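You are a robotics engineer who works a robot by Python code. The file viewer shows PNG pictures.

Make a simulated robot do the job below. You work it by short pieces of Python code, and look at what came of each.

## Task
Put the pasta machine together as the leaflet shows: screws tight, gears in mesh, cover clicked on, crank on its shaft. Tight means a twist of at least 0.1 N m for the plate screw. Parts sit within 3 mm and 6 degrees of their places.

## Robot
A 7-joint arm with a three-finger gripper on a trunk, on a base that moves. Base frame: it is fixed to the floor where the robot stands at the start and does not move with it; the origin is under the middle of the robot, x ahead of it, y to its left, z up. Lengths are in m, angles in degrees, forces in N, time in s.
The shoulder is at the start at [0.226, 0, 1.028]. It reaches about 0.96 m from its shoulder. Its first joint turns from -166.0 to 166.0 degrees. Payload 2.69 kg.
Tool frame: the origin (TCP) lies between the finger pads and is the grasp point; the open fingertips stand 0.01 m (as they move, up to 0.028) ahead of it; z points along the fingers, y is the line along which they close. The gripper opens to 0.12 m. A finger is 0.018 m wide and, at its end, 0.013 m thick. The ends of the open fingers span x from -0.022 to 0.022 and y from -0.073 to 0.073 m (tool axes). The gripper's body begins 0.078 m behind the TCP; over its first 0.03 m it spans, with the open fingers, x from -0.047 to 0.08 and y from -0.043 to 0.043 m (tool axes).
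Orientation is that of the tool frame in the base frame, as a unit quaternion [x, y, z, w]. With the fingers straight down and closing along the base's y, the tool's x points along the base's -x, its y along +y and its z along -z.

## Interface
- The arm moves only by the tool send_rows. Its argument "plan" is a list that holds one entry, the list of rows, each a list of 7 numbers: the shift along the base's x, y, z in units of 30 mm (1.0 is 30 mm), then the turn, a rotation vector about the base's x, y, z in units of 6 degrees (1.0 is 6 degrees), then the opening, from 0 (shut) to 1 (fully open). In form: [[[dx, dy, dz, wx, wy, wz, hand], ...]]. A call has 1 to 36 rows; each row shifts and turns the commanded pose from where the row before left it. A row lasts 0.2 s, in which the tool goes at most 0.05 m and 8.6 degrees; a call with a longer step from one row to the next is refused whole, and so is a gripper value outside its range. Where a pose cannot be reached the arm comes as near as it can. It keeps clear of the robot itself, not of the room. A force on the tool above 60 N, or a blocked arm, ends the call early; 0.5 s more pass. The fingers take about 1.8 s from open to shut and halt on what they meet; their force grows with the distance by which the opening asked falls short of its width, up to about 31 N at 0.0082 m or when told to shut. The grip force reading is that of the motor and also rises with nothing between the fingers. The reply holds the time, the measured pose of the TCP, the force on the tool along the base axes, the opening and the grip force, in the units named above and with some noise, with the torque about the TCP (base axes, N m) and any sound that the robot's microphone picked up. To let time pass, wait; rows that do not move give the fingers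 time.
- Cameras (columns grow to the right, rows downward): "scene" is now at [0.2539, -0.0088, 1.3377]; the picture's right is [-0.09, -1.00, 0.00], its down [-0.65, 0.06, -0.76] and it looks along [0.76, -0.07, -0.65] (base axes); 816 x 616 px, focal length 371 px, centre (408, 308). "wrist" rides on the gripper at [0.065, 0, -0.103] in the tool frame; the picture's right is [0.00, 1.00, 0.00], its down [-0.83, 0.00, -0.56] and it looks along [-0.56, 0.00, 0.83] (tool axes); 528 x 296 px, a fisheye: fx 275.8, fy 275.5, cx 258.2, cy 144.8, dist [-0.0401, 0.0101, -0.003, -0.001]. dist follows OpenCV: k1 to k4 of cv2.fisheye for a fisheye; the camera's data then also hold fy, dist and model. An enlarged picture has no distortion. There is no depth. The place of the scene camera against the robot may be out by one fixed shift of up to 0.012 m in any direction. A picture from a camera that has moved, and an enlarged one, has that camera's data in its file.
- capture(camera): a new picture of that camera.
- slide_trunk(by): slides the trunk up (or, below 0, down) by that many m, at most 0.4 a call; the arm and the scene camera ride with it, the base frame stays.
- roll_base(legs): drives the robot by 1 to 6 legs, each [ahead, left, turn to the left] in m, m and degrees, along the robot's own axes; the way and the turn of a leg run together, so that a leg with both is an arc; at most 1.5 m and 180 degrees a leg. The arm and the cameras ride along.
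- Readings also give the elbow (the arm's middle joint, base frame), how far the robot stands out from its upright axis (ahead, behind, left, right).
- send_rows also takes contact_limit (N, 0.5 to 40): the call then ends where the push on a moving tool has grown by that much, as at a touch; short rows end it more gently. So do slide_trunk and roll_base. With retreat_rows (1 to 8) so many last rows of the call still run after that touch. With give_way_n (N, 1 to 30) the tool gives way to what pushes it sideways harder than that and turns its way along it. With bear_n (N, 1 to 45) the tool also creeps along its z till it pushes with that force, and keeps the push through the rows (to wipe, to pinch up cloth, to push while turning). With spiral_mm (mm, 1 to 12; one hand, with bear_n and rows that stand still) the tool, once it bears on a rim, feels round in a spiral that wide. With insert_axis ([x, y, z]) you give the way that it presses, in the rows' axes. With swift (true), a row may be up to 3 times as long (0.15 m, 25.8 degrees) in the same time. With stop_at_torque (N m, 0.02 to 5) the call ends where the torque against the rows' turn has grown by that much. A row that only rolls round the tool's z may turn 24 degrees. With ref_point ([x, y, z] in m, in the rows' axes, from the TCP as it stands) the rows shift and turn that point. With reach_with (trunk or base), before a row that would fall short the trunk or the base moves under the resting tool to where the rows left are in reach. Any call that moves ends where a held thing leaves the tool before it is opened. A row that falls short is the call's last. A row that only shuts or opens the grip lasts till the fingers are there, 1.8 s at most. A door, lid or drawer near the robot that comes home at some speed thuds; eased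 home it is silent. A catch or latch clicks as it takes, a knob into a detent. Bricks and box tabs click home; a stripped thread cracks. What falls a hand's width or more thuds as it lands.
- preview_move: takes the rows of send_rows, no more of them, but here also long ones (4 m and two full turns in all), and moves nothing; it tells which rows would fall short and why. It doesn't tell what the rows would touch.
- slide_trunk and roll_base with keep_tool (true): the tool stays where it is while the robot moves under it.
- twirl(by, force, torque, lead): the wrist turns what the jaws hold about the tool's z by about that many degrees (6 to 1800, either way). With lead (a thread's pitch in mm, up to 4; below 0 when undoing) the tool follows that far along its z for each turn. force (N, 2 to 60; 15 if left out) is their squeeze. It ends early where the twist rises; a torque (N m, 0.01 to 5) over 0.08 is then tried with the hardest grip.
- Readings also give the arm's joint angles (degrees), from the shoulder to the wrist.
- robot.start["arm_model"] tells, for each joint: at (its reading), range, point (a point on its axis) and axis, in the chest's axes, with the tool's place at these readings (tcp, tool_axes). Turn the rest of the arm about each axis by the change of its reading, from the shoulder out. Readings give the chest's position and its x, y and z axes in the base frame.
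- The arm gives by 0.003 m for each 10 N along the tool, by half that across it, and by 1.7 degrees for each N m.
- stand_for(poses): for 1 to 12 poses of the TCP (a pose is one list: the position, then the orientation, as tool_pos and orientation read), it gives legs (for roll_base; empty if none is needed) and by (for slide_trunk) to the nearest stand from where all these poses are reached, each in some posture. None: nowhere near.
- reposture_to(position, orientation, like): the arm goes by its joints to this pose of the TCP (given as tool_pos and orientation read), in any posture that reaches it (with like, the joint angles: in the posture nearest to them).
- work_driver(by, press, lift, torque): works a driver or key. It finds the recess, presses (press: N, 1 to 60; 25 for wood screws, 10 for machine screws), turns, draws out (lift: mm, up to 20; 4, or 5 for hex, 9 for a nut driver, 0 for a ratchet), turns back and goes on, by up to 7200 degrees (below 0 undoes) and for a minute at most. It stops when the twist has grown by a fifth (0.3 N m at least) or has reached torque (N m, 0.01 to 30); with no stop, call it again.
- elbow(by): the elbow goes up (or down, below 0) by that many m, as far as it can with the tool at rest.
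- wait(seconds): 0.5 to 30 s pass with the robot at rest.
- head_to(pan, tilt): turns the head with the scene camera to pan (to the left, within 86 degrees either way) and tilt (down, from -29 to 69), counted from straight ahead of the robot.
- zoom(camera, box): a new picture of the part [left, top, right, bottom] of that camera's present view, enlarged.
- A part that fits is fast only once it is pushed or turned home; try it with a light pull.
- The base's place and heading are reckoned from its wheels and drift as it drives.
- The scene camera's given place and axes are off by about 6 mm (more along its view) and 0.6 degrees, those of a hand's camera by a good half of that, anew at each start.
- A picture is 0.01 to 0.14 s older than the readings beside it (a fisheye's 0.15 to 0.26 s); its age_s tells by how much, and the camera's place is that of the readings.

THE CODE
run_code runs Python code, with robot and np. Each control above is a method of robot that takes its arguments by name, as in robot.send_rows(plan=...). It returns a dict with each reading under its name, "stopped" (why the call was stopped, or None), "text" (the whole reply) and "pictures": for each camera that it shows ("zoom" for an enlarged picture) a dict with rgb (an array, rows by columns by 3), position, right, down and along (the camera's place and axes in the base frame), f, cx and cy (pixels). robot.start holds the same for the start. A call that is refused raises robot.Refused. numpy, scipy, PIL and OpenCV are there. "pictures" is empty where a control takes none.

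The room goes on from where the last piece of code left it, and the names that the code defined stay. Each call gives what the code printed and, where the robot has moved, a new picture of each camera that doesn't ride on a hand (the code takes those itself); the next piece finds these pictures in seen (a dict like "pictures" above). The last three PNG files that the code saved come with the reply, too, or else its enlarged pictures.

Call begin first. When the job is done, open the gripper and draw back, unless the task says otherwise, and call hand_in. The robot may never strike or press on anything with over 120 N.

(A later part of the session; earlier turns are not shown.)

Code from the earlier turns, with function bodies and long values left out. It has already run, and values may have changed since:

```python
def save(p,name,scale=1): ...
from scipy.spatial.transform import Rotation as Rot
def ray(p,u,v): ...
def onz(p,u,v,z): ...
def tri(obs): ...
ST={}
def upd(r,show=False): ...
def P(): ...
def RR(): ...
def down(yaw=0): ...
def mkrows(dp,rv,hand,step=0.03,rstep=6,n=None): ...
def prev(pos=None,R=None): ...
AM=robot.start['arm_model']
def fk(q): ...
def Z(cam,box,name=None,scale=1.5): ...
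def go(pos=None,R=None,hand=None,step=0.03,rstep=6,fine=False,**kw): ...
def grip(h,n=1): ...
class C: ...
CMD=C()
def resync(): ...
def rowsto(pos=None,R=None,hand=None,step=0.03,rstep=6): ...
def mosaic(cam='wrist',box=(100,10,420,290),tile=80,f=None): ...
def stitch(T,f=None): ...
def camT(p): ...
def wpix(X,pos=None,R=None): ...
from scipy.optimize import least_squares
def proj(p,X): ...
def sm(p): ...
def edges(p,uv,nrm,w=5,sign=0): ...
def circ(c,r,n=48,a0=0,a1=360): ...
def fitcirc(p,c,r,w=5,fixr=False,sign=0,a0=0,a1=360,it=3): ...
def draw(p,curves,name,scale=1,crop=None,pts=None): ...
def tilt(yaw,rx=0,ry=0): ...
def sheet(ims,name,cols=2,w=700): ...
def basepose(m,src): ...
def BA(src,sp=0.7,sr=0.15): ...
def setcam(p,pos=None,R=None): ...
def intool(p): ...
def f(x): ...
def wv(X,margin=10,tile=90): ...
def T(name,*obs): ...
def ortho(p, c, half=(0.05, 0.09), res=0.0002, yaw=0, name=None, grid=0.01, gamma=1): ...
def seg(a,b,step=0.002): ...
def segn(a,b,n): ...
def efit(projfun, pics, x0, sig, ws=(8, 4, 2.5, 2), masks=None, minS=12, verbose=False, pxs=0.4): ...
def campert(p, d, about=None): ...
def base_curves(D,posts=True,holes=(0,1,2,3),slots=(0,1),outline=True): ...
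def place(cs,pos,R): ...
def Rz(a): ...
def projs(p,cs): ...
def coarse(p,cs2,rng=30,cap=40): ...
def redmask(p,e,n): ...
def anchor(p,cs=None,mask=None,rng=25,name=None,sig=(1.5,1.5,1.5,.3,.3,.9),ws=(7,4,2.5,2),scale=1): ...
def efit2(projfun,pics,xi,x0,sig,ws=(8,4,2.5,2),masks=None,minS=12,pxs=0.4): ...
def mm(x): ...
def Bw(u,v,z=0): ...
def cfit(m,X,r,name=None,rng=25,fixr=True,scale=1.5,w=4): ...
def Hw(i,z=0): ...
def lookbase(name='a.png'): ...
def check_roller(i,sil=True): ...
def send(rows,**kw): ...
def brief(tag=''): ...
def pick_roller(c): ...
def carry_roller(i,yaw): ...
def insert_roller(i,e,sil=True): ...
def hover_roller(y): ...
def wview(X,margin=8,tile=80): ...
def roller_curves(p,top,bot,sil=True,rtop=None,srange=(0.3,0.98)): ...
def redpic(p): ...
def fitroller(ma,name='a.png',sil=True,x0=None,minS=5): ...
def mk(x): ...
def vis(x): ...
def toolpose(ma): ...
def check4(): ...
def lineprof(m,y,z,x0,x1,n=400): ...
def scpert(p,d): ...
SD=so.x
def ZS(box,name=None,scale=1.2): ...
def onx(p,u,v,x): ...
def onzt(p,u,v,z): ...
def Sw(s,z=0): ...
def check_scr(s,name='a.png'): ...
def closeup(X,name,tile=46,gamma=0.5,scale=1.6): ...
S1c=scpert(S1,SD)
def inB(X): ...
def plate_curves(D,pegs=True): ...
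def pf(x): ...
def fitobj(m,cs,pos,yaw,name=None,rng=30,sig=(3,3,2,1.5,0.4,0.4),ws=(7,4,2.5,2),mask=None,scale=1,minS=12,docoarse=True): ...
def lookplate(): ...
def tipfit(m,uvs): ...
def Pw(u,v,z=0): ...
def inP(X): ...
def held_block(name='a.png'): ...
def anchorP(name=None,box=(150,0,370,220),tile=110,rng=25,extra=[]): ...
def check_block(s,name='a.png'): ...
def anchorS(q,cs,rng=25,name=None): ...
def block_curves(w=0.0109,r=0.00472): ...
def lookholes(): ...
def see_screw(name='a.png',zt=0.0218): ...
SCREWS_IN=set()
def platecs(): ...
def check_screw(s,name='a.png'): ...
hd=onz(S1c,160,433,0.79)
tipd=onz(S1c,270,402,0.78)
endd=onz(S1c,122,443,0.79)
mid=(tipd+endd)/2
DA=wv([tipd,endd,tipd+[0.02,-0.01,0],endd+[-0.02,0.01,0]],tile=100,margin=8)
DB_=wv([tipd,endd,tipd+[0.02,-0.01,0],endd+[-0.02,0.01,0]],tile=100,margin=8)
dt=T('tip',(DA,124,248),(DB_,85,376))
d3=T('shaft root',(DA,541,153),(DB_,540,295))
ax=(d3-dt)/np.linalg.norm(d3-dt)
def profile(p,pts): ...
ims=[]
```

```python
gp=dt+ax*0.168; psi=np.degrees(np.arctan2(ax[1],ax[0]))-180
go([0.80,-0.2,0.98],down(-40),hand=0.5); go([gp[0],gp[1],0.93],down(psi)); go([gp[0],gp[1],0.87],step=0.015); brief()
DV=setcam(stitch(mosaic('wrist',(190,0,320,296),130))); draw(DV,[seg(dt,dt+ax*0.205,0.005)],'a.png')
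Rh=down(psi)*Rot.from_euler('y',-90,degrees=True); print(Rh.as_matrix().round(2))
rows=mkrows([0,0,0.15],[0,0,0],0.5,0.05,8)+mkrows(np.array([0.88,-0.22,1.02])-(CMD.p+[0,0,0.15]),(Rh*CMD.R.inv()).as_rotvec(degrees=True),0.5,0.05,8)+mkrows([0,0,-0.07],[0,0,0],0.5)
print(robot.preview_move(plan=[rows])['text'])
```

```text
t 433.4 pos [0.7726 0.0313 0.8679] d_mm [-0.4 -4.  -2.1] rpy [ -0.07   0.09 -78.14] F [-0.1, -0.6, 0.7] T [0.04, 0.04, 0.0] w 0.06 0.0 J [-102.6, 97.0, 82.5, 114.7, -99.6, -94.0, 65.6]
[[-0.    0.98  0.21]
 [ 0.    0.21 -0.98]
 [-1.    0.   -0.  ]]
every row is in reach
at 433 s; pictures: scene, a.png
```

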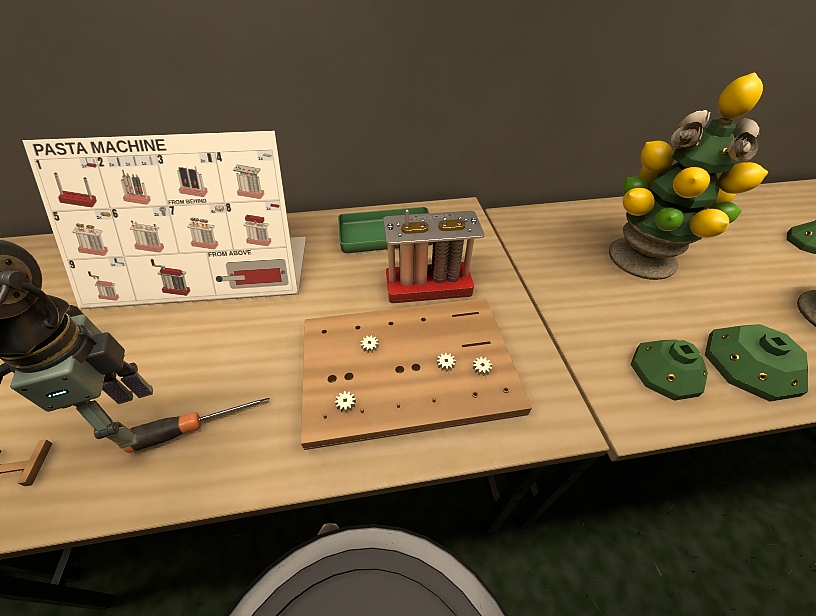

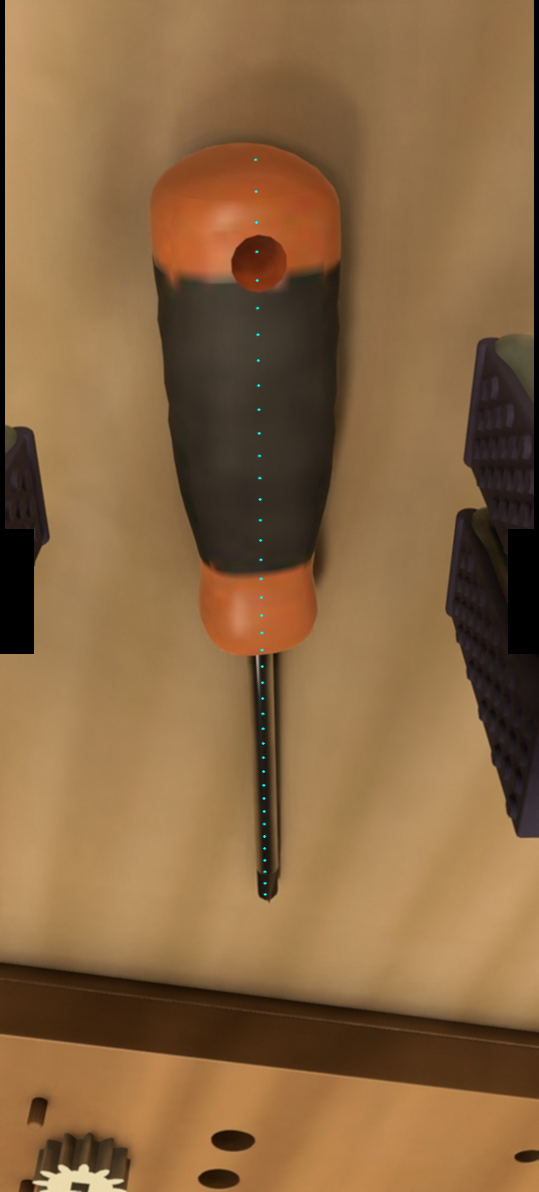

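```python
CH=np.array(ST['chest position'])
def fkw(q):
    p_,R_,pts=fk(q); return CH+Rz(0.3).apply(p_),Rz(0.3)*R_,CH+Rz(0.3).apply(pts)
LIM=np.array(AM['range'])
def ik(pos,R,q0,w=0.02):
    q0=np.array(q0,float)
    def f(q):
        p_,R_,_=fkw(q); return np.r_[(p_-pos)*1000,(R_*R.inv()).as_rotvec(degrees=True)*5,(q-q0)*w]
    so=least_squares(f,np.clip(q0,LIM[:,0]+1,LIM[:,1]-1),bounds=(LIM[:,0],LIM[:,1])); return so.x,np.linalg.norm(so.fun[:6])
def simpath(way,q0,n=12):
    q=np.array(q0,float); p0,R0=way[0]
    for p1,R1 in way[1:]:
        rv=(R1*R0.inv()).as_rotvec(); worst=0
        for k in range(1,n+1):
            q,e=ik(p0+(np.array(p1)-p0)*k/n,Rot.from_rotvec(rv*k/n)*R0,q); worst=max(worst,e)
        print('  ',np.array(p1),q.round(0),'err',round(worst,1),'elbow',fkw(q)[2][3].round(2)); p0,R0=np.array(p1),R1
    return q
def Rhor(a,pitch=90): return down(a-180)*Rot.from_euler('y',pitch,degrees=True)
for a in (-30,-60,-85):
    print(a,Rhor(a).as_matrix().round(2).tolist())
    way=[(CMD.p,CMD.R),([0.80,0.0,1.02],CMD.R),([0.82,-0.05,1.02],down(20)),([0.85,-0.1,1.02],down(a+180)),([0.89,-0.22,1.02],Rhor(a)),([0.89,-0.22,0.95],Rhor(a))]
    simpath(way,ST['joint angles'])
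```

```text
-30 [[0.0, -0.5, 0.87], [-0.0, -0.87, -0.5], [1.0, 0.0, -0.0]]
   [0.8  0.   1.02] [ -96.  109.   69.  105. -114. -104.   63.] err 0.0 elbow [0.46 0.06 1.15]
   [ 0.82 -0.05  1.02] [ -96.  124.   78.  107. -126.  -90.  -35.] err 0.0 elbow [0.47 0.02 1.23]
   [ 0.85 -0.1   1.02] [ -88.  124.   78.  106. -126.  -90. -172.] err 2.4 elbow [0.51 0.01 1.23]
   [ 0.89 -0.22  1.02] [-110.  101.   95.  144. -110.   12. -163.] err 0.0 elbow [0.37 0.06 1.09]
   [ 0.89 -0.22  0.95] [-108.   94.  107.  143. -102.   15. -158.] err 0.0 elbow [0.38 0.07 1.04]
-60 [[0.0, -0.87, 0.5], [-0.0, -0.5, -0.87], [1.0, 0.0, -0.0]]
   [0.8  0.   1.02] [ -96.  109.   69.  105. -114. -104.   63.] err 0.0 elbow [0.46 0.06 1.15]
   [ 0.82 -0.05  1.02] [ -96.  124.   78.  107. -126.  -90.  -35.] err 0.0 elbow [0.47 0.02 1.23]
   [ 0.85 -0.1   1.02] [ -88.  124.   78.  107. -126.  -90. -143.] err 0.0 elbow [0.51 0.01 1.23]
   [ 0.89 -0.22  1.02] [ -98.   63.   75.  123. -139.  -49. -126.] err 0.0 elbow [0.45 0.05 0.87]
   [ 0.89 -0.22  0.95] [-102.   57.   83.  121. -135.  -52. -118.] err 0.0 elbow [0.43 0.02 0.83]
-85 [[-0.0, -1.0, 0.09], [-0.0, -0.09, -1.0], [1.0, -0.0, -0.0]]
   [0.8  0.   1.02] [ -96.  109.   69.  105. -114. -104.   63.] err 0.0 elbow [0.46 0.06 1.15]
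   [ 0.82 -0.05  1.02] [ -96.  124.   78.  107. -126.  -90.  -35.] err 0.0 elbow [0.47 0.02 1.23]
   [ 0.85 -0.1   1.02] [ -88.  124.   78.  107. -126.  -90. -118.] err 0.0 elbow [0.51 0.01 1.23]
   [ 0.89 -0.22  1.02] [ -85.   73.   77.  103. -161.  -72. -107.] err 0.0 elbow [0.52 0.06 0.93]
   [ 0.89 -0.22  0.95] [ -87.   68.   83.  102. -156.  -74. -101.] err 0.0 elbow [0.51 0.05 0.89]
at 433 s; pictures: none, as the robot has not moved
```

```python
import inspect
brief()
w=robot.capture(camera='wrist')['pictures']['wrist']
save(w['rgb'],'w.png') if False else None
from PIL import Image
Image.fromarray(w['rgb']).resize((1056,592)).save('w.png')
s=robot.capture(camera='scene')['pictures']['scene']
Image.fromarray(s['rgb']).save('s.png')
```

```text
 t 433.4 pos [0.7726 0.0313 0.8679] d_mm [-0.4 -4.  -2.1] rpy [ -0.07   0.09 -78.14] F [-0.1, -0.6, 0.7] T [0.04, 0.04, 0.0] w 0.06 0.0 J [-102.6, 97.0, 82.5, 114.7, -99.6, -94.0, 65.6]
at 433 s; pictures: w.png, s.png
```

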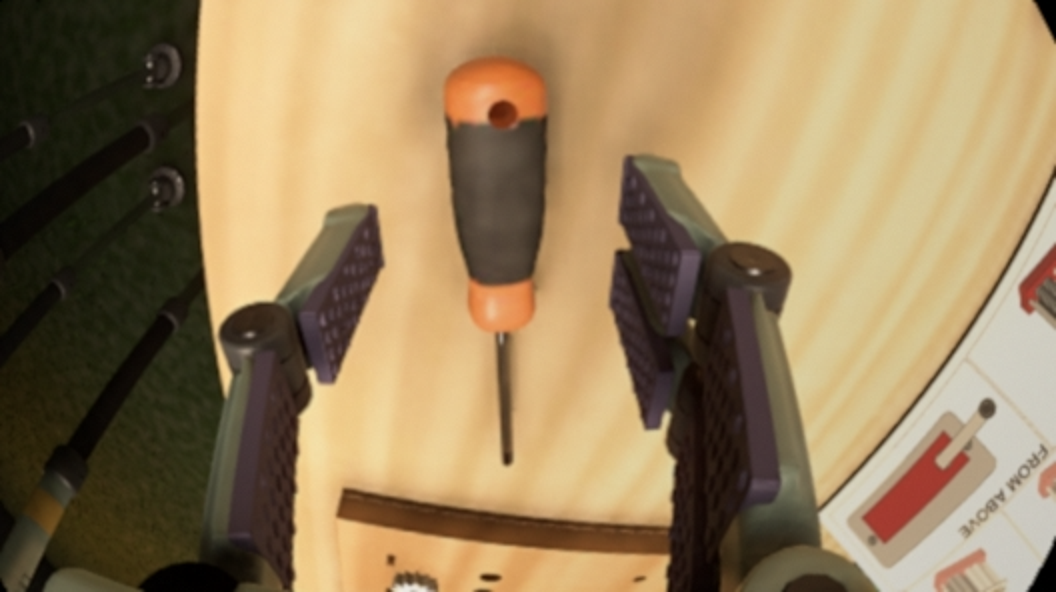

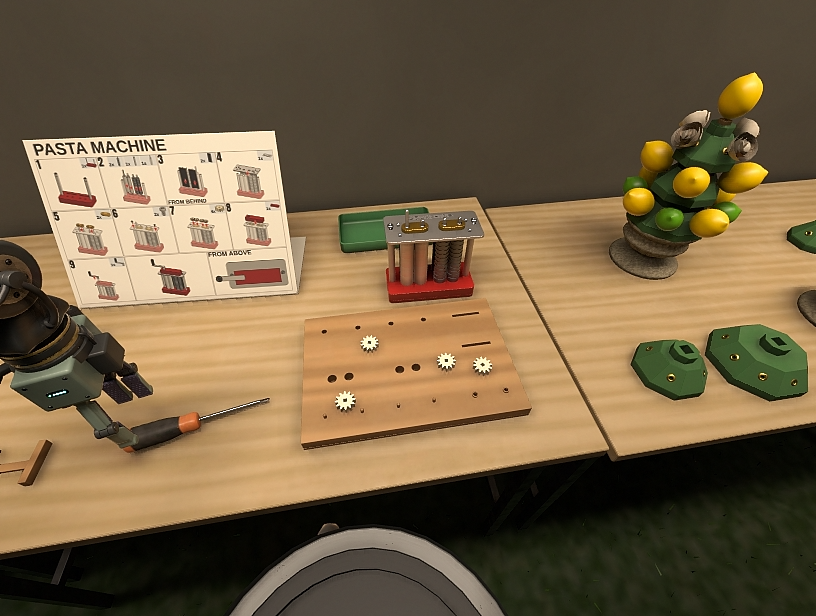

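```python
g0=np.array([0.7715,0.035,0.87])
go(g0,hand=0.42); grip(0.42)
go([g0[0],g0[1],0.818],step=0.015); brief('mid')
r=go([g0[0],g0[1],0.800],step=0.002,contact_limit=3); brief('touch')
w=robot.capture(camera='wrist')['pictures']['wrist']
Image.fromarray(w['rgb']).resize((1056,592)).save('w.png')
```

```text
NOTE: ['mean force: [-0.08, 0.18, 0.42]']
mid t 435.5 pos [0.7733 0.0312 0.8172] d_mm [ 1.8 -3.8 -0.8] rpy [ -0.14   0.18 -78.14] F [0.1, -0.5, 0.3] T [0.03, 0.01, 0.02] w 0.0501 0.0 J [-102.8, 93.7, 87.8, 115.9, -94.3, -90.5, 65.2]
STOPPED: stopped in row 7: the force on the tool changed by as much as was aske
touch t 437.4 pos [0.7733 0.0309 0.8089] d_mm [ 1.8 -4.1  0. ] rpy [ -0.07   0.09 -78.14] F [-0.1, 0.3, 0.5] T [0.02, -0.03, -0.01] w 0.0501 0.1 J [-102.8, 92.9, 88.6, 116.0, -93.2, -90.0, 65.2]
at 437 s; pictures: scene, w.png
```

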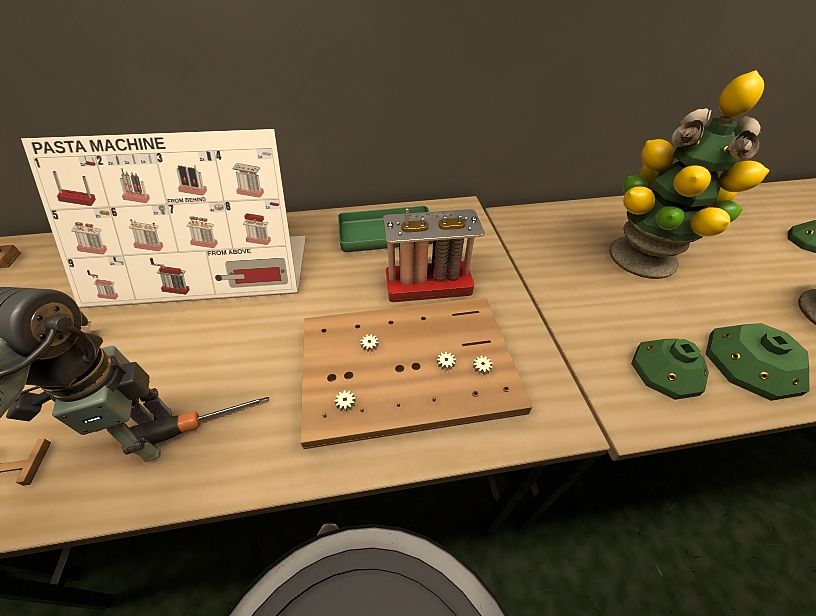

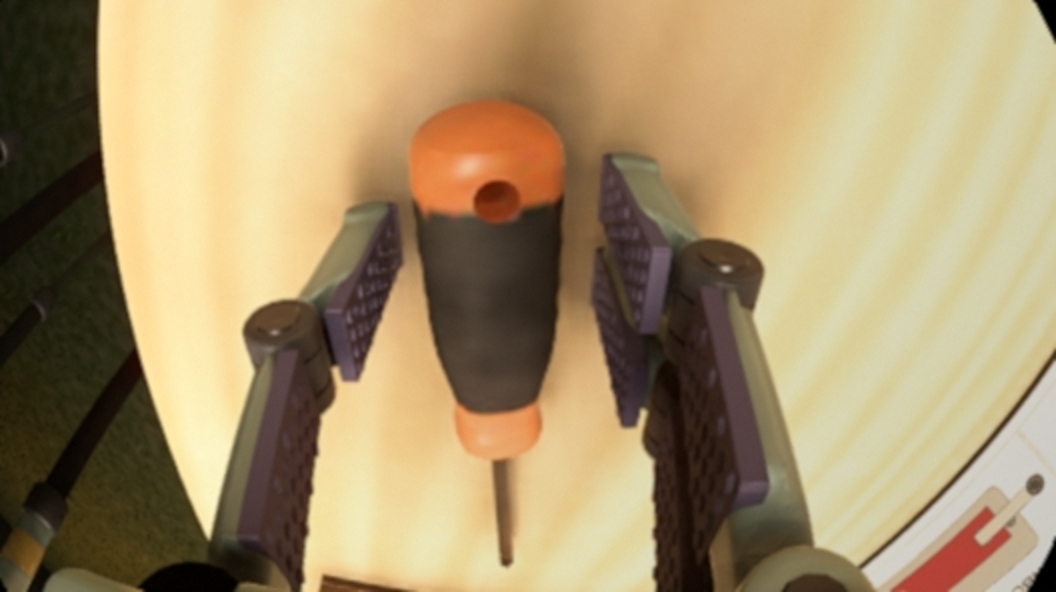

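```python
CMD.R=down(-78.1)
ty=CMD.R.apply([0,1,0])
CMD.p=np.array([0.7715,0.035,CMD.p[2]])
go(CMD.p+np.array([0,0,0.0012])-0.002*ty,step=0.002); brief('centred')
grip(0.31); brief('near')
grip(0.15,2); brief('closed')
SDgrip=(CMD.p.copy(),CMD.R,P().copy())
go(CMD.p+np.array([0,0,0.03]),step=0.01); brief('lifted')
w=robot.capture(camera='wrist')['pictures']['wrist']
Image.fromarray(w['rgb']).resize((1056,592)).save('w.png')
```

```text
centred t 438.0 pos [0.7712 0.0315 0.8086] d_mm [ 1.7 -3.1 -1.5] rpy [ -0.07   0.09 -78.14] F [0.1, 0.5, -0.1] T [-0.01, 0.0, 0.01] w 0.0501 0.0 J [-103.3, 93.0, 88.5, 116.3, -93.3, -90.2, 65.3]
  NOTE: ['mean force: [0.26, -0.37, -0.07]']
near t 438.8 pos [0.7712 0.0314 0.8087] d_mm [ 1.7 -3.2 -1.4] rpy [ -0.07   0.09 -78.14] F [-0.5, -0.5, -0.1] T [0.01, 0.0, -0.01] w 0.0371 0.0 J [-103.3, 93.0, 88.5, 116.4, -93.3, -90.2, 65.3]
  NOTE: ['mean force: [0.11, 0.21, -0.21]']
closed t 439.8 pos [0.7713 0.0315 0.8087] d_mm [ 1.8 -3.1 -1.4] rpy [ -0.07   0.09 -78.14] F [0.2, -0.3, 0.3] T [-0.06, -0.04, 0.0] w 0.0336 30.4 J [-103.3, 93.0, 88.5, 116.3, -93.4, -90.2, 65.2]
lifted t 440.9 pos [0.7711 0.0319 0.8389] d_mm [ 1.6 -2.7 -1.2] rpy [ -0.06   0.25 -78.14] F [0.0, -0.7, -1.5] T [0.04, 0.02, 0.03] w 0.0336 30.7 J [-103.2, 94.7, 84.9, 115.9, -96.3, -92.7, 65.4]
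at 441 s; pictures: scene, w.png
```

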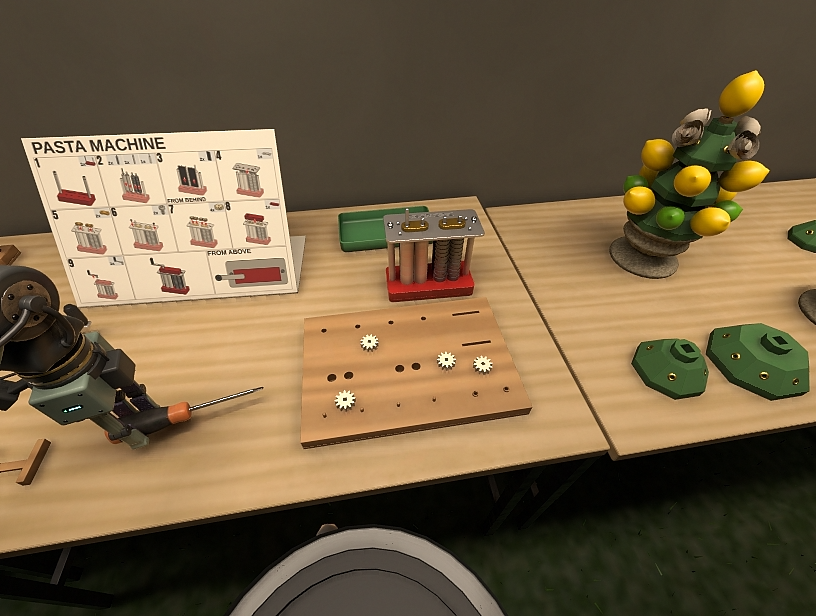

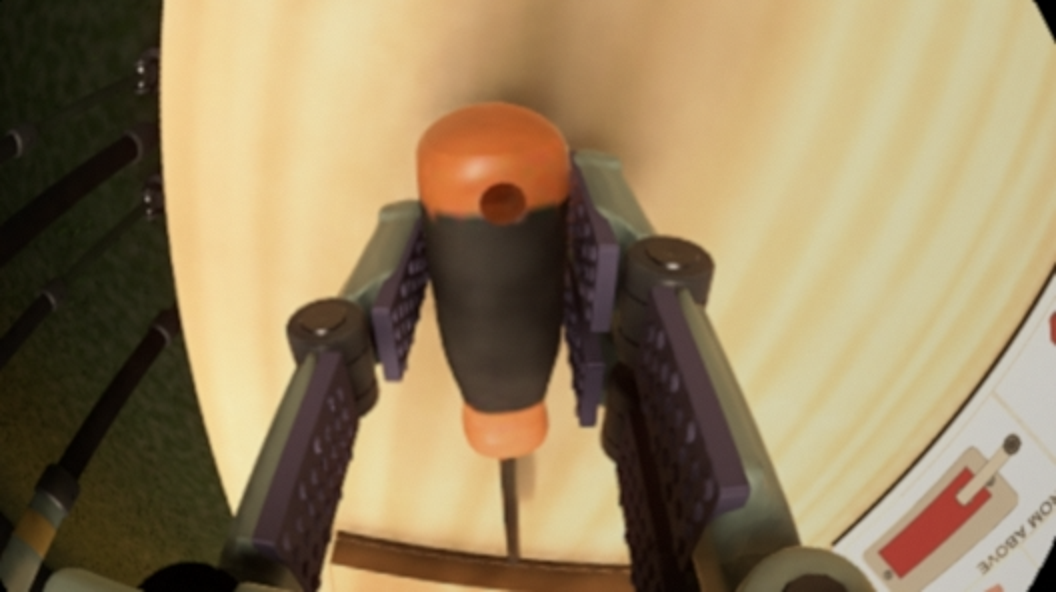

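```python
go([0.78,0.0,1.02],step=0.025); brief('up')
print(ST.get('elbow'))
q0=ST['joint angles']
for a in (-85,-70,-45):
    print('a',a)
    way=[(CMD.p.copy(),CMD.R),([0.80,-0.05,1.02],down(20)),([0.82,-0.1,1.02],down(a+180)),([0.86,-0.18,1.03],Rhor(a,45)),([0.89,-0.22,1.02],Rhor(a,90)),([0.89,-0.22,0.95],Rhor(a,90))]
    simpath(way,q0)
print(robot.start['arm_model'])
```

```text
up t 443.0 pos [ 0.7808 -0.0018  1.0193] d_mm [ 0.8 -1.8 -0.7] rpy [ -0.06   0.25 -78.14] F [-1.4, -0.1, -0.4] T [0.07, 0.01, -0.05] w 0.0336 30.8 J [-98.9, 108.1, 67.2, 107.6, -114.8, -105.1, 62.7]
[0.4384, 0.0571, 1.15]
a -85
   [ 0.8  -0.05  1.02] [-100.  124.   75.  110. -127.  -90.  -35.] err 0.0 elbow [0.44 0.01 1.23]
   [ 0.82 -0.1   1.02] [ -93.  124.   74.  112. -127.  -90. -118.] err 0.0 elbow [0.48 0.01 1.23]
   [ 0.86 -0.18  1.03] [ -88.  102.   74.  104. -147.  -82. -116.] err 0.0 elbow [0.5  0.07 1.11]
   [ 0.89 -0.22  1.02] [ -85.   73.   77.  103. -161.  -72. -107.] err 0.0 elbow [0.52 0.06 0.93]
   [ 0.89 -0.22  0.95] [ -87.   68.   83.  102. -156.  -74. -101.] err 0.0 elbow [0.51 0.05 0.89]
a -70
   [ 0.8  -0.05  1.02] [-100.  124.   75.  110. -127.  -90.  -35.] err 0.0 elbow [0.44 0.01 1.23]
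   [ 0.82 -0.1   1.02] [ -93.  124.   74.  112. -127.  -90. -133.] err 0.0 elbow [0.48 0.01 1.23]
   [ 0.86 -0.18  1.03] [ -94.  100.   70.  112. -141.  -73. -131.] err 0.0 elbow [0.47 0.07 1.1 ]
   [ 0.89 -0.22  1.02] [ -93.   67.   75.  115. -149.  -58. -117.] err 0.0 elbow [0.48 0.06 0.89]
   [ 0.89 -0.22  0.95] [ -96.   61.   82.  113. -145.  -60. -111.] err 0.0 elbow [0.46 0.04 0.85]
a -45
   [ 0.8  -0.05  1.02] [-100.  124.   75.  110. -127.  -90.  -35.] err 0.0 elbow [0.44 0.01 1.23]
   [ 0.82 -0.1   1.02] [ -93.  124.   74.  112. -127.  -90. -158.] err 0.0 elbow [0.48 0.01 1.23]
   [ 0.86 -0.18  1.03] [-102.  101.   66.  125. -127.  -60. -160.] err 0.0 elbow [0.42 0.07 1.1 ]
   [ 0.89 -0.22  1.02] [-105.   63.   78.  134. -119.  -34. -143.] err 0.0 elbow [0.41 0.04 0.87]
   [ 0.89 -0.22  0.95] [-110.   55.   88.  132. -117.  -37. -133.] err 0.0 elbow [0.39 0.01 0.82]
{'at': [-105.09, 108.17, 64.48, 103.25, -114.87, -109.07, -6.61], 'range': [[-164.0, 164.0], [-66.0, 124.0], [-147.0, 147.0], [2.0, 147.0], [-164.0, 164.0], [-115.0, 115.0], [-172.0, 172.0]], 'point': [[0.1, 0.0, 0.1], [0.1, 0.0, 0.0], [0.0733, 0.0991, 0.0337], [0.043, 0.334, 0.1267], [0.1499, 0.3539, 0.1784], [0.3798, 0.3275, 0.2585], [0.3798, 0.3275, 0.1885]], 'axis': [[0.0, 0.0, -1.0], [0.9655, 0.2603, 0.0], [-0.2473, 0.9174, 0.3119], [0.3427, 0.3839, -0.8574], [0.9389, -0.1079, 0.327], [-0.1142, -0.9935, 0.0001], [0.0002, -0.0001, -1.0]], 'slides': [False, False, False, False, False, False, False], 'tcp': [0.3798, 0.3275, 0.0231], 'tool_axes': [[-1.0, -0.001, -0.0002], [-0.001, 1.0, -0.0001], [0.0002, -0.0001, -1.0]]}
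at 443 s; pictures: scene
```

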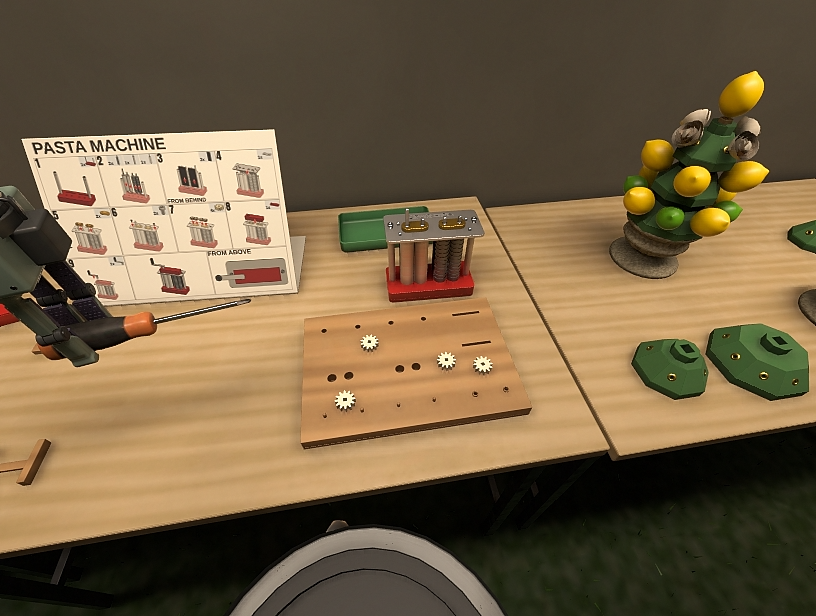

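```python
go([0.80,-0.05,1.02],down(20),rstep=7); brief('y20'); print(ST['elbow'])
go([0.82,-0.1,1.02],down(95),rstep=7); brief('y95'); print(ST['elbow'])
prev([0.86,-0.18,1.03],Rhor(-85,45))
go([0.86,-0.18,1.03],Rhor(-85,45),rstep=5); brief('p45'); print(ST['elbow'])
prev([0.89,-0.22,1.02],Rhor(-85,90))
```

```text
y20 t 446.4 pos [ 0.8009 -0.0527  1.0183] d_mm [ 0.9 -2.7 -1.7] rpy [ 0.11 -0.02 19.92] F [-0.1, -0.1, 0.2] T [-0.01, 0.0, -0.02] w 0.0336 30.4 J [-95.1, 111.8, 68.3, 110.6, -118.4, -101.0, -42.1]
[0.462, 0.0477, 1.1685]
y95 t 449.1 pos [ 0.8199 -0.103   1.0184] d_mm [-0.1 -3.  -1.6] rpy [ 0.16 -0.01 94.94] F [-0.6, 0.1, -0.9] T [-0.04, -0.03, 0.01] w 0.0336 30.9 J [-87.7, 110.5, 67.0, 111.8, -118.2, -102.2, -126.0]
[0.5046, 0.0504, 1.1633]
every row is in reach
p45 t 451.4 pos [ 0.86   -0.1811  1.0283] d_mm [ 0.  -1.1 -1.7] rpy [ 0.3  45.1  94.95] F [0.5, 0.2, -1.2] T [-0.05, -0.02, 0.03] w 0.0336 30.8 J [-83.6, 90.6, 64.0, 104.1, -136.7, -90.5, -126.0]
[0.5291, 0.0755, 1.0374]
every row is in reach
at 451 s; pictures: scene
```

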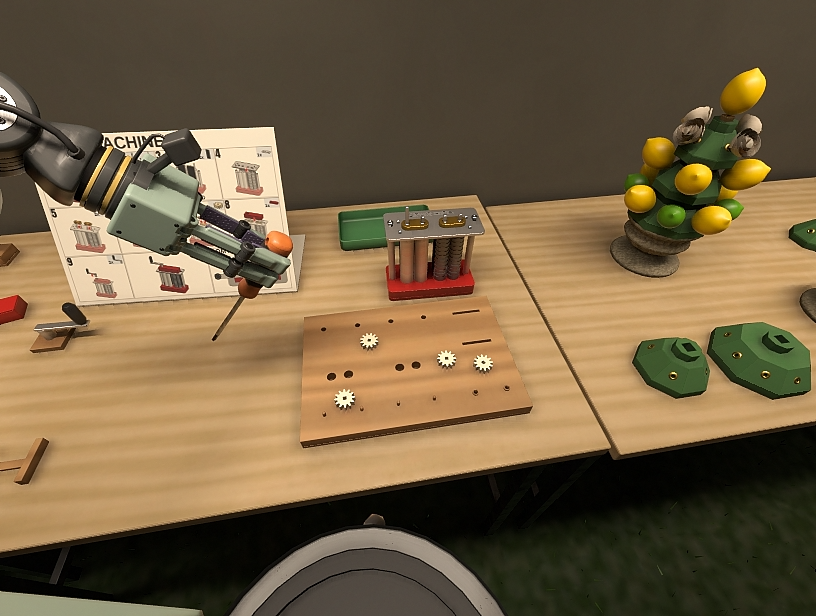

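```python
go([0.88,-0.2,1.03],Rhor(-85,68),rstep=5); brief('p68'); print(ST['elbow'])
go([0.90,-0.21,1.02],Rhor(-85,90),rstep=5); brief('p90'); print(ST['elbow'])
w=robot.capture(camera='wrist')['pictures']['wrist']
Image.fromarray(w['rgb']).resize((1056,592)).save('w.png')
zs=ZS([270,200,430,400],'z.png')
```

```text
p68 t 452.8 pos [ 0.8797 -0.2013  1.0268] d_mm [-0.3 -1.3 -3.2] rpy [ 0.36 67.89 95.32] F [0.2, 0.2, -0.3] T [0.03, 0.01, -0.02] w 0.0336 31.6 J [-82.2, 78.0, 65.1, 102.4, -143.6, -83.1, -122.6]
[0.5404, 0.0679, 0.9545]
p90 t 454.2 pos [ 0.9003 -0.2134  1.0202] d_mm [ 0.3 -3.4  0.2] rpy [  87.54   89.77 -177.54] F [-0.7, -0.6, -1.3] T [0.04, -0.02, -0.01] w 0.0336 30.8 J [-78.7, 61.6, 62.9, 100.5, -147.2, -79.1, -119.5]
[0.5553, 0.0316, 0.8607]
at 454 s; pictures: scene, w.png, z.png
```

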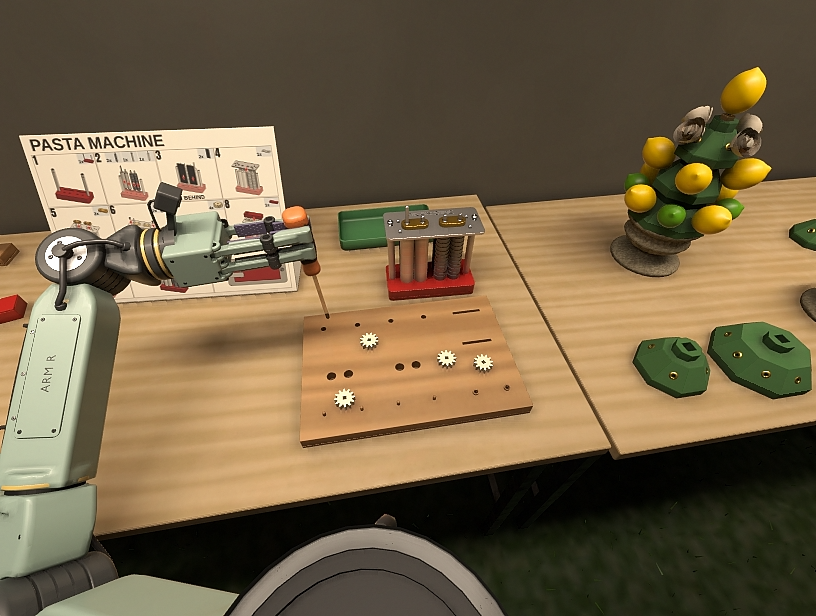

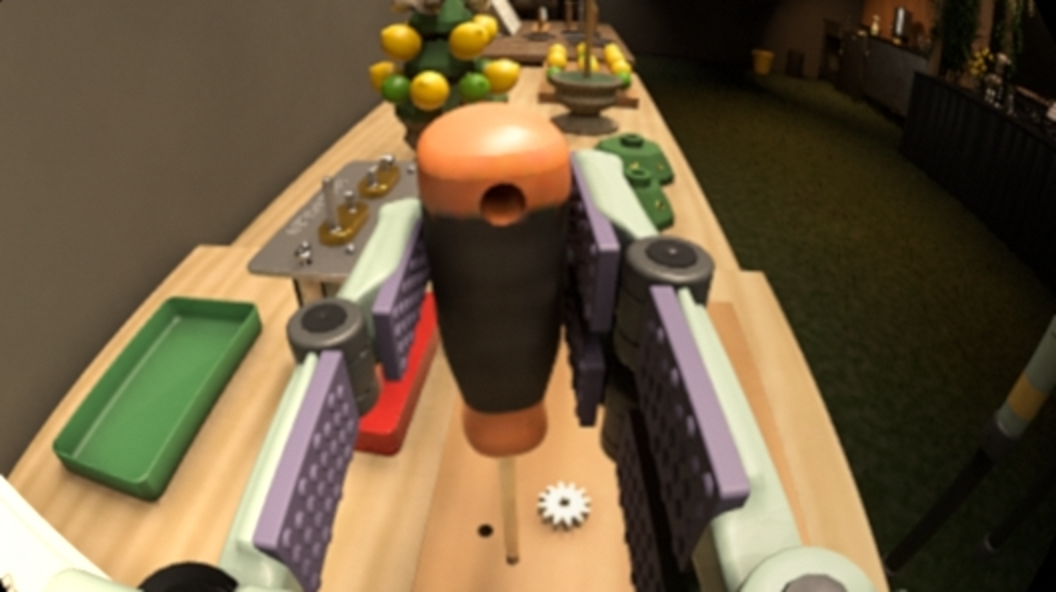

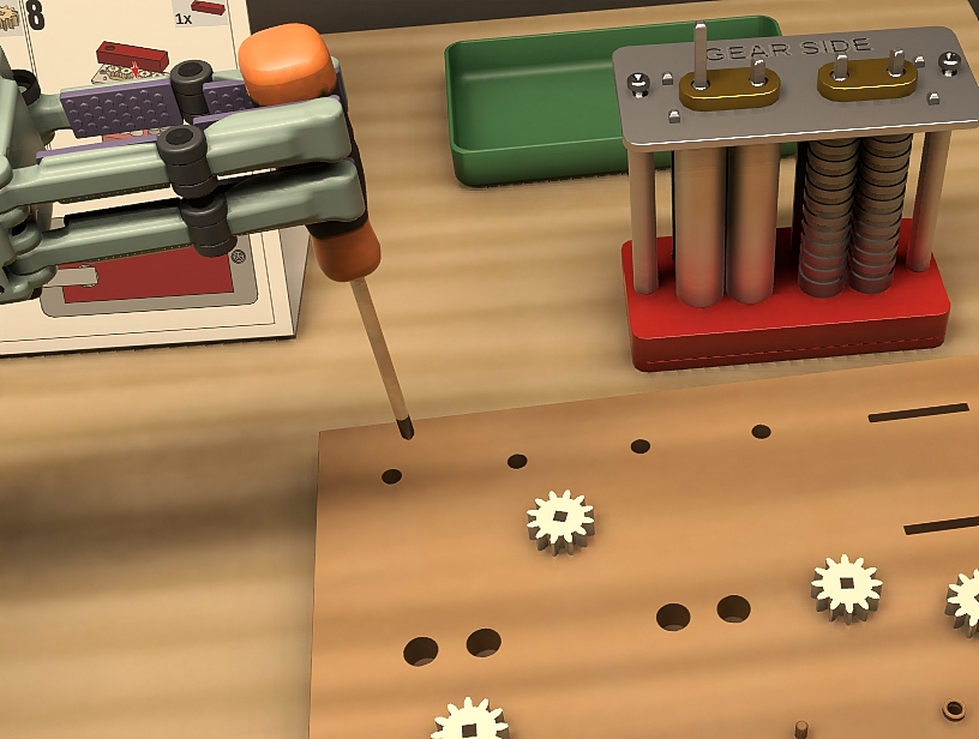

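```python
r=upd(robot.elbow(by=0.10)); print(r['text'][:300]); brief('elb'); print(ST['elbow'])
tip_t=np.array([-0.168,0,0.015])
tipw=CMD.p+CMD.R.apply(tip_t); print('tip pred',tipw)
hA=np.array([0.9176,-0.2213,0.8035]); hB=np.array([0.9176,-0.2813,0.8035])
mw=closeup([tipw+[0,0,0.03],tipw-[0,0,0.01],hB,tipw+[0.015,0,0],tipw-[0.015,0,0]],'w.png',tile=60,gamma=0.9,scale=1.2)
print(mw['rgb'].shape, proj(mw,tipw)*1.2, proj(mw,hB)*1.2)
zs=ZS([300,290,380,350],'z.png',scale=1.2); print(zs['rgb'].shape,proj(zs,tipw)*1.2,proj(zs,hA)*1.2,proj(zs,hB)*1.2)
```

```text
time_s: 455.4
tool_pos: [0.9002, -0.2132, 1.0201]
orientation: [0.522, -0.478, 0.52, 0.478]
force: [0.3, 0.1, -1.4]
torque: [0.02, -0.02, -0.01]
grip_width: 0.0336
finger_force: 31.2
joint angles: [-84.1, 75.3, 77.0, 100.6, -162.6, -72.9, -105.9]
elbow: [0.5288, 0.0664, 0.9336]
out of reach, approac
elb t 455.4 pos [ 0.9002 -0.2132  1.0201] d_mm [ 0.2 -3.2  0.1] rpy [ 42.54  89.84 137.46] F [0.3, 0.1, -1.4] T [0.02, -0.02, -0.01] w 0.0336 31.2 J [-84.1, 75.3, 77.0, 100.6, -162.6, -72.9, -105.9]
[0.5288, 0.0664, 0.9336]
tip pred [ 0.9013 -0.2249  0.852 ]
(529, 529, 3) [[315.1253 562.6565]] [[239.5272 286.9584]]
(616, 816, 3) [[258.2641 339.6352]] [[289.5423 475.9536]] [[705.023 424.784]]
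at 455 s; pictures: scene, w.png, z.png
```

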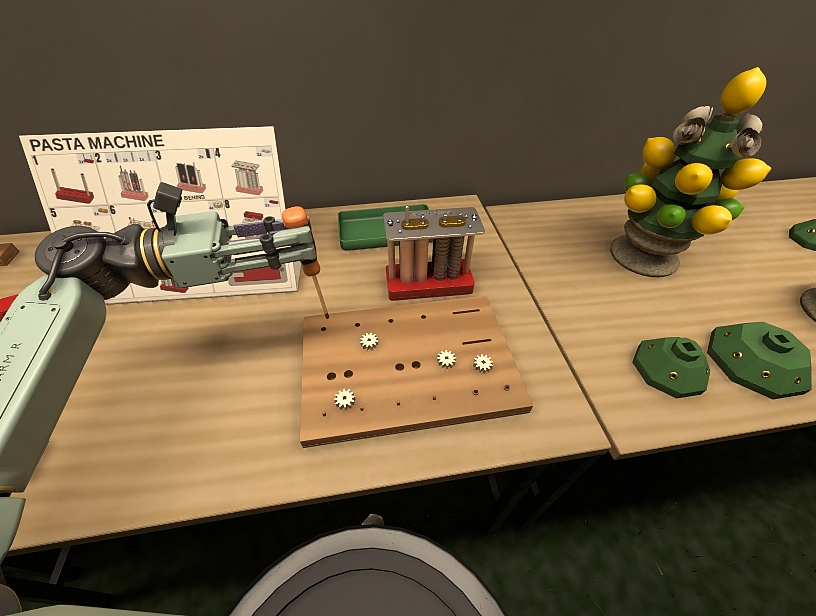

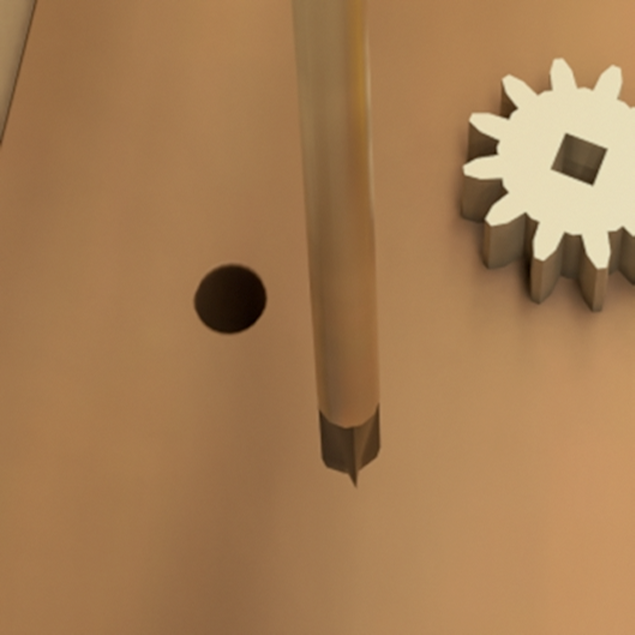

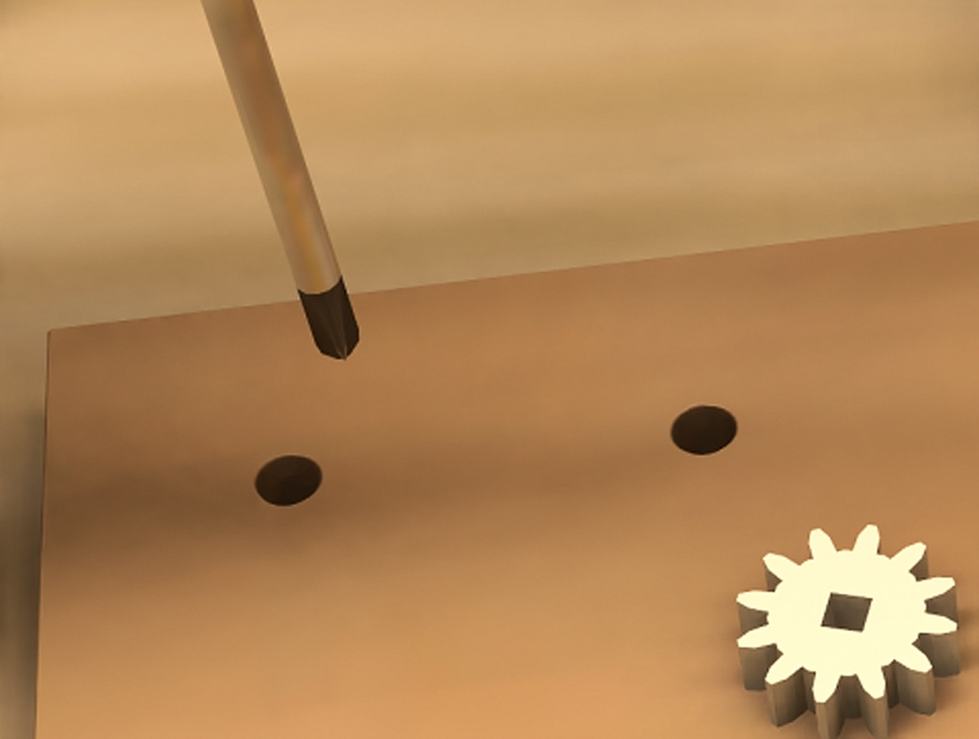

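```python
X=tri([(mw,356/1.2,482/1.2),(zs,344/1.2,358/1.2)]); print(X)
X=X[0] if isinstance(X,tuple) else X
def plane(p,a,b):
    r1=ray(p,*a); r2=ray(p,*b)
    r1=r1[1] if isinstance(r1,tuple) else r1; r2=r2[1] if isinstance(r2,tuple) else r2
    n=np.cross(r1,r2); return n/np.linalg.norm(n)
n1=plane(mw,(350/1.2,410/1.2),(329/1.2,0)); n2=plane(zs,(321/1.2,285/1.2),(225.5/1.2,0))
d=np.cross(n1,n2); d/=np.linalg.norm(d); d*=np.sign(d[2]); print('axis',d)
print('tip tool',CMD.R.inv().apply(X-CMD.p),'axis tool',CMD.R.inv().apply(d))
print(onz(mw,231/1.2,299/1.2,0.8035),onz(zs,704/1.2,430/1.2,0.8035),onz(zs,289/1.2,481/1.2,0.8035))
```

```text
(array([ 0.8985, -0.2353,  0.8487]), [np.float64(0.67), np.float64(0.67)])
axis [0.0179 0.0603 0.998 ]
tip tool [-0.1713  0.0037  0.0251] axis tool [ 0.998  -0.0231 -0.0585]
[ 0.9185 -0.2796  0.8035] [ 0.9166 -0.2811  0.8035] [ 0.9167 -0.2212  0.8035]
at 455 s; pictures: none, as the robot has not moved
```

```python
SDt=np.array([-0.1713,0.0037,0.0251]); SDa=np.array([0.998,-0.0231,-0.0585])
def rot_between(a,b):
    a=np.array(a,float)/np.linalg.norm(a); b=np.array(b,float)/np.linalg.norm(b); c=np.cross(a,b); s=np.linalg.norm(c)
    return Rot.from_rotvec(c/s*np.arctan2(s,a@b)) if s>1e-9 else Rot.identity()
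Rside=Rhor(-85,90)
def side_pose(lean,pt,s=0.0):
    d=np.array([-np.sin(np.radians(lean)),0.058,0]); d[2]=np.sqrt(1-d@d)
    R=rot_between(Rside.apply(SDa),d)*Rside
    return np.array(pt)-R.apply(SDt+s*SDa),R,d
hA=np.array([0.9172,-0.2213,0.8035])
p,R,d=side_pose(3,hA+[0,0,0.008]); print(p)
prev(p,R)
go(p+[0,0,0.015],R,step=0.015,rstep=3); go(p,step=0.005); brief('above'); print(ST['elbow'])
def look_tip(h,nameW='w.png',nameS='z.png'):
    tipw=CMD.p+CMD.R.apply(SDt)
    mw=closeup([tipw+[0,0,0.02],h-[0,0,0.005],h+[0.012,0,0],h-[0.012,0,0],h+[0,0.012,0],h-[0,0.012,0]],nameW,tile=50,gamma=0.9,scale=1.2)
    s0=robot.capture(camera='scene')['pictures']['scene']; c=proj(scpert(s0,SD),h)[0]
    zs=ZS([int(c[0]-34),int(c[1]-32),int(c[0]+34),int(c[1]+19)],nameS,scale=1.2)
    print('W tip,hole',proj(mw,tipw)*1.2,proj(mw,h)*1.2,'S tip,hole',proj(zs,tipw)*1.2,proj(zs,h)*1.2)
    return mw,zs
mw,zs=look_tip(hA)
```

```text
[ 0.9066 -0.1964  0.9825]
every row is in reach
above t 457.1 pos [ 0.9063 -0.1993  0.982 ] d_mm [-0.3 -2.9 -0.5] rpy [-93.43  86.27   1.67] F [-0.1, 0.0, -1.5] T [-0.03, 0.0, -0.01] w 0.0336 31.1 J [-81.4, 62.0, 70.0, 97.0, -149.2, -80.3, -107.3]
[0.5438, 0.0354, 0.8704]
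W tip,hole [[315.3453 435.6896]] [[320.9634 477.4855]] S tip,hole [[484.2747 432.9966]] [[495.0273 473.4409]]
at 457 s; pictures: scene, w.png, z.png
```

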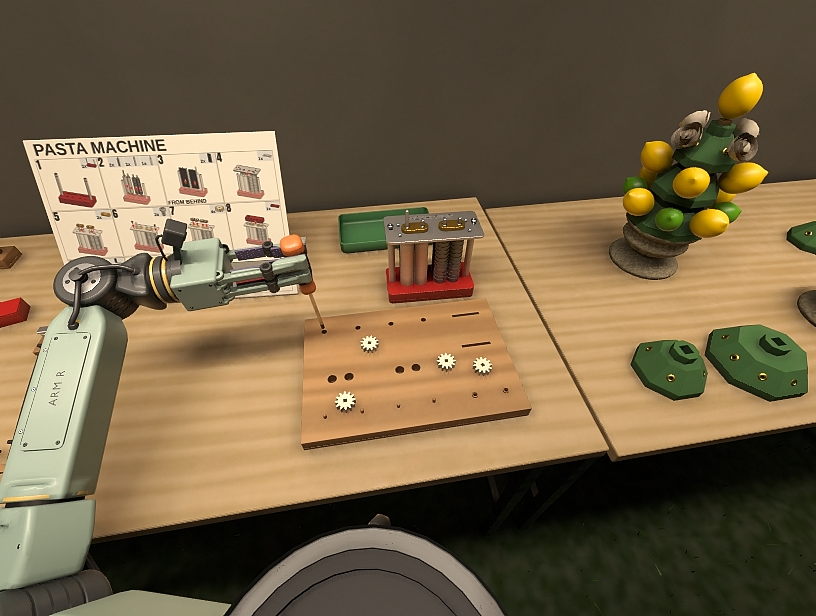

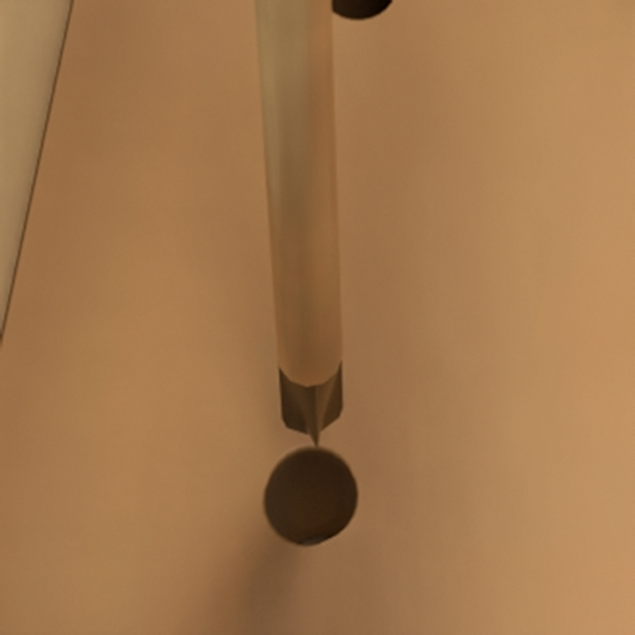

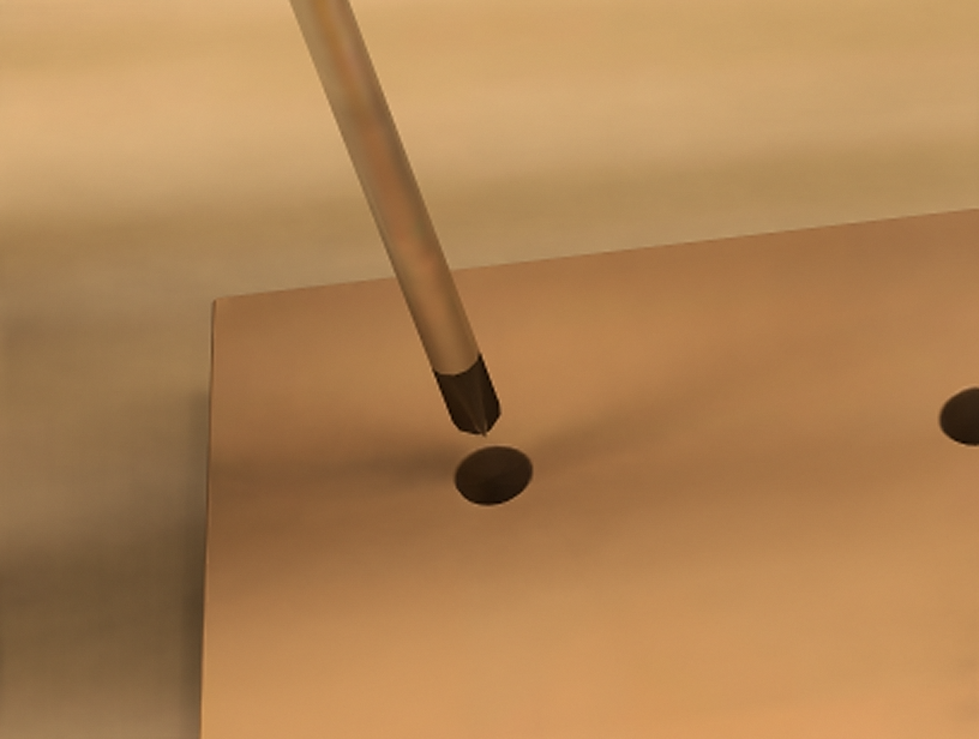

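```python
go(CMD.p+[0.001,0.0005,0],step=0.002)
p1=CMD.p.copy(); R1=CMD.R
r=go(p1-np.array([0,0,0.030]),step=0.0015,contact_limit=2.5); brief('in'); print(ST['elbow'])
print('tip z',(P()+RR().apply(SDt)))
mw,zs=look_tip(hA)
```

```text
STOPPED: stopped in row 20: the force on the tool changed by as much as was ask
in t 462.2 pos [ 0.907  -0.1994  0.9542] d_mm [-0.6 -3.5  0. ] rpy [-94.17  85.87   0.99] F [0.2, -0.5, 0.9] T [-0.08, -0.15, 0.01] w 0.0333 31.1 J [-79.8, 55.1, 66.2, 96.1, -142.5, -84.3, -108.9]
[0.545, 0.0125, 0.8322]
tip z [ 0.9179 -0.2245  0.7832]
W tip,hole [[324.9453 435.6896]] [[320.7513 317.2827]] S tip,hole [[516.7315 567.5857]] [[494.359  473.6889]]
at 462 s; pictures: scene, w.png, z.png
```

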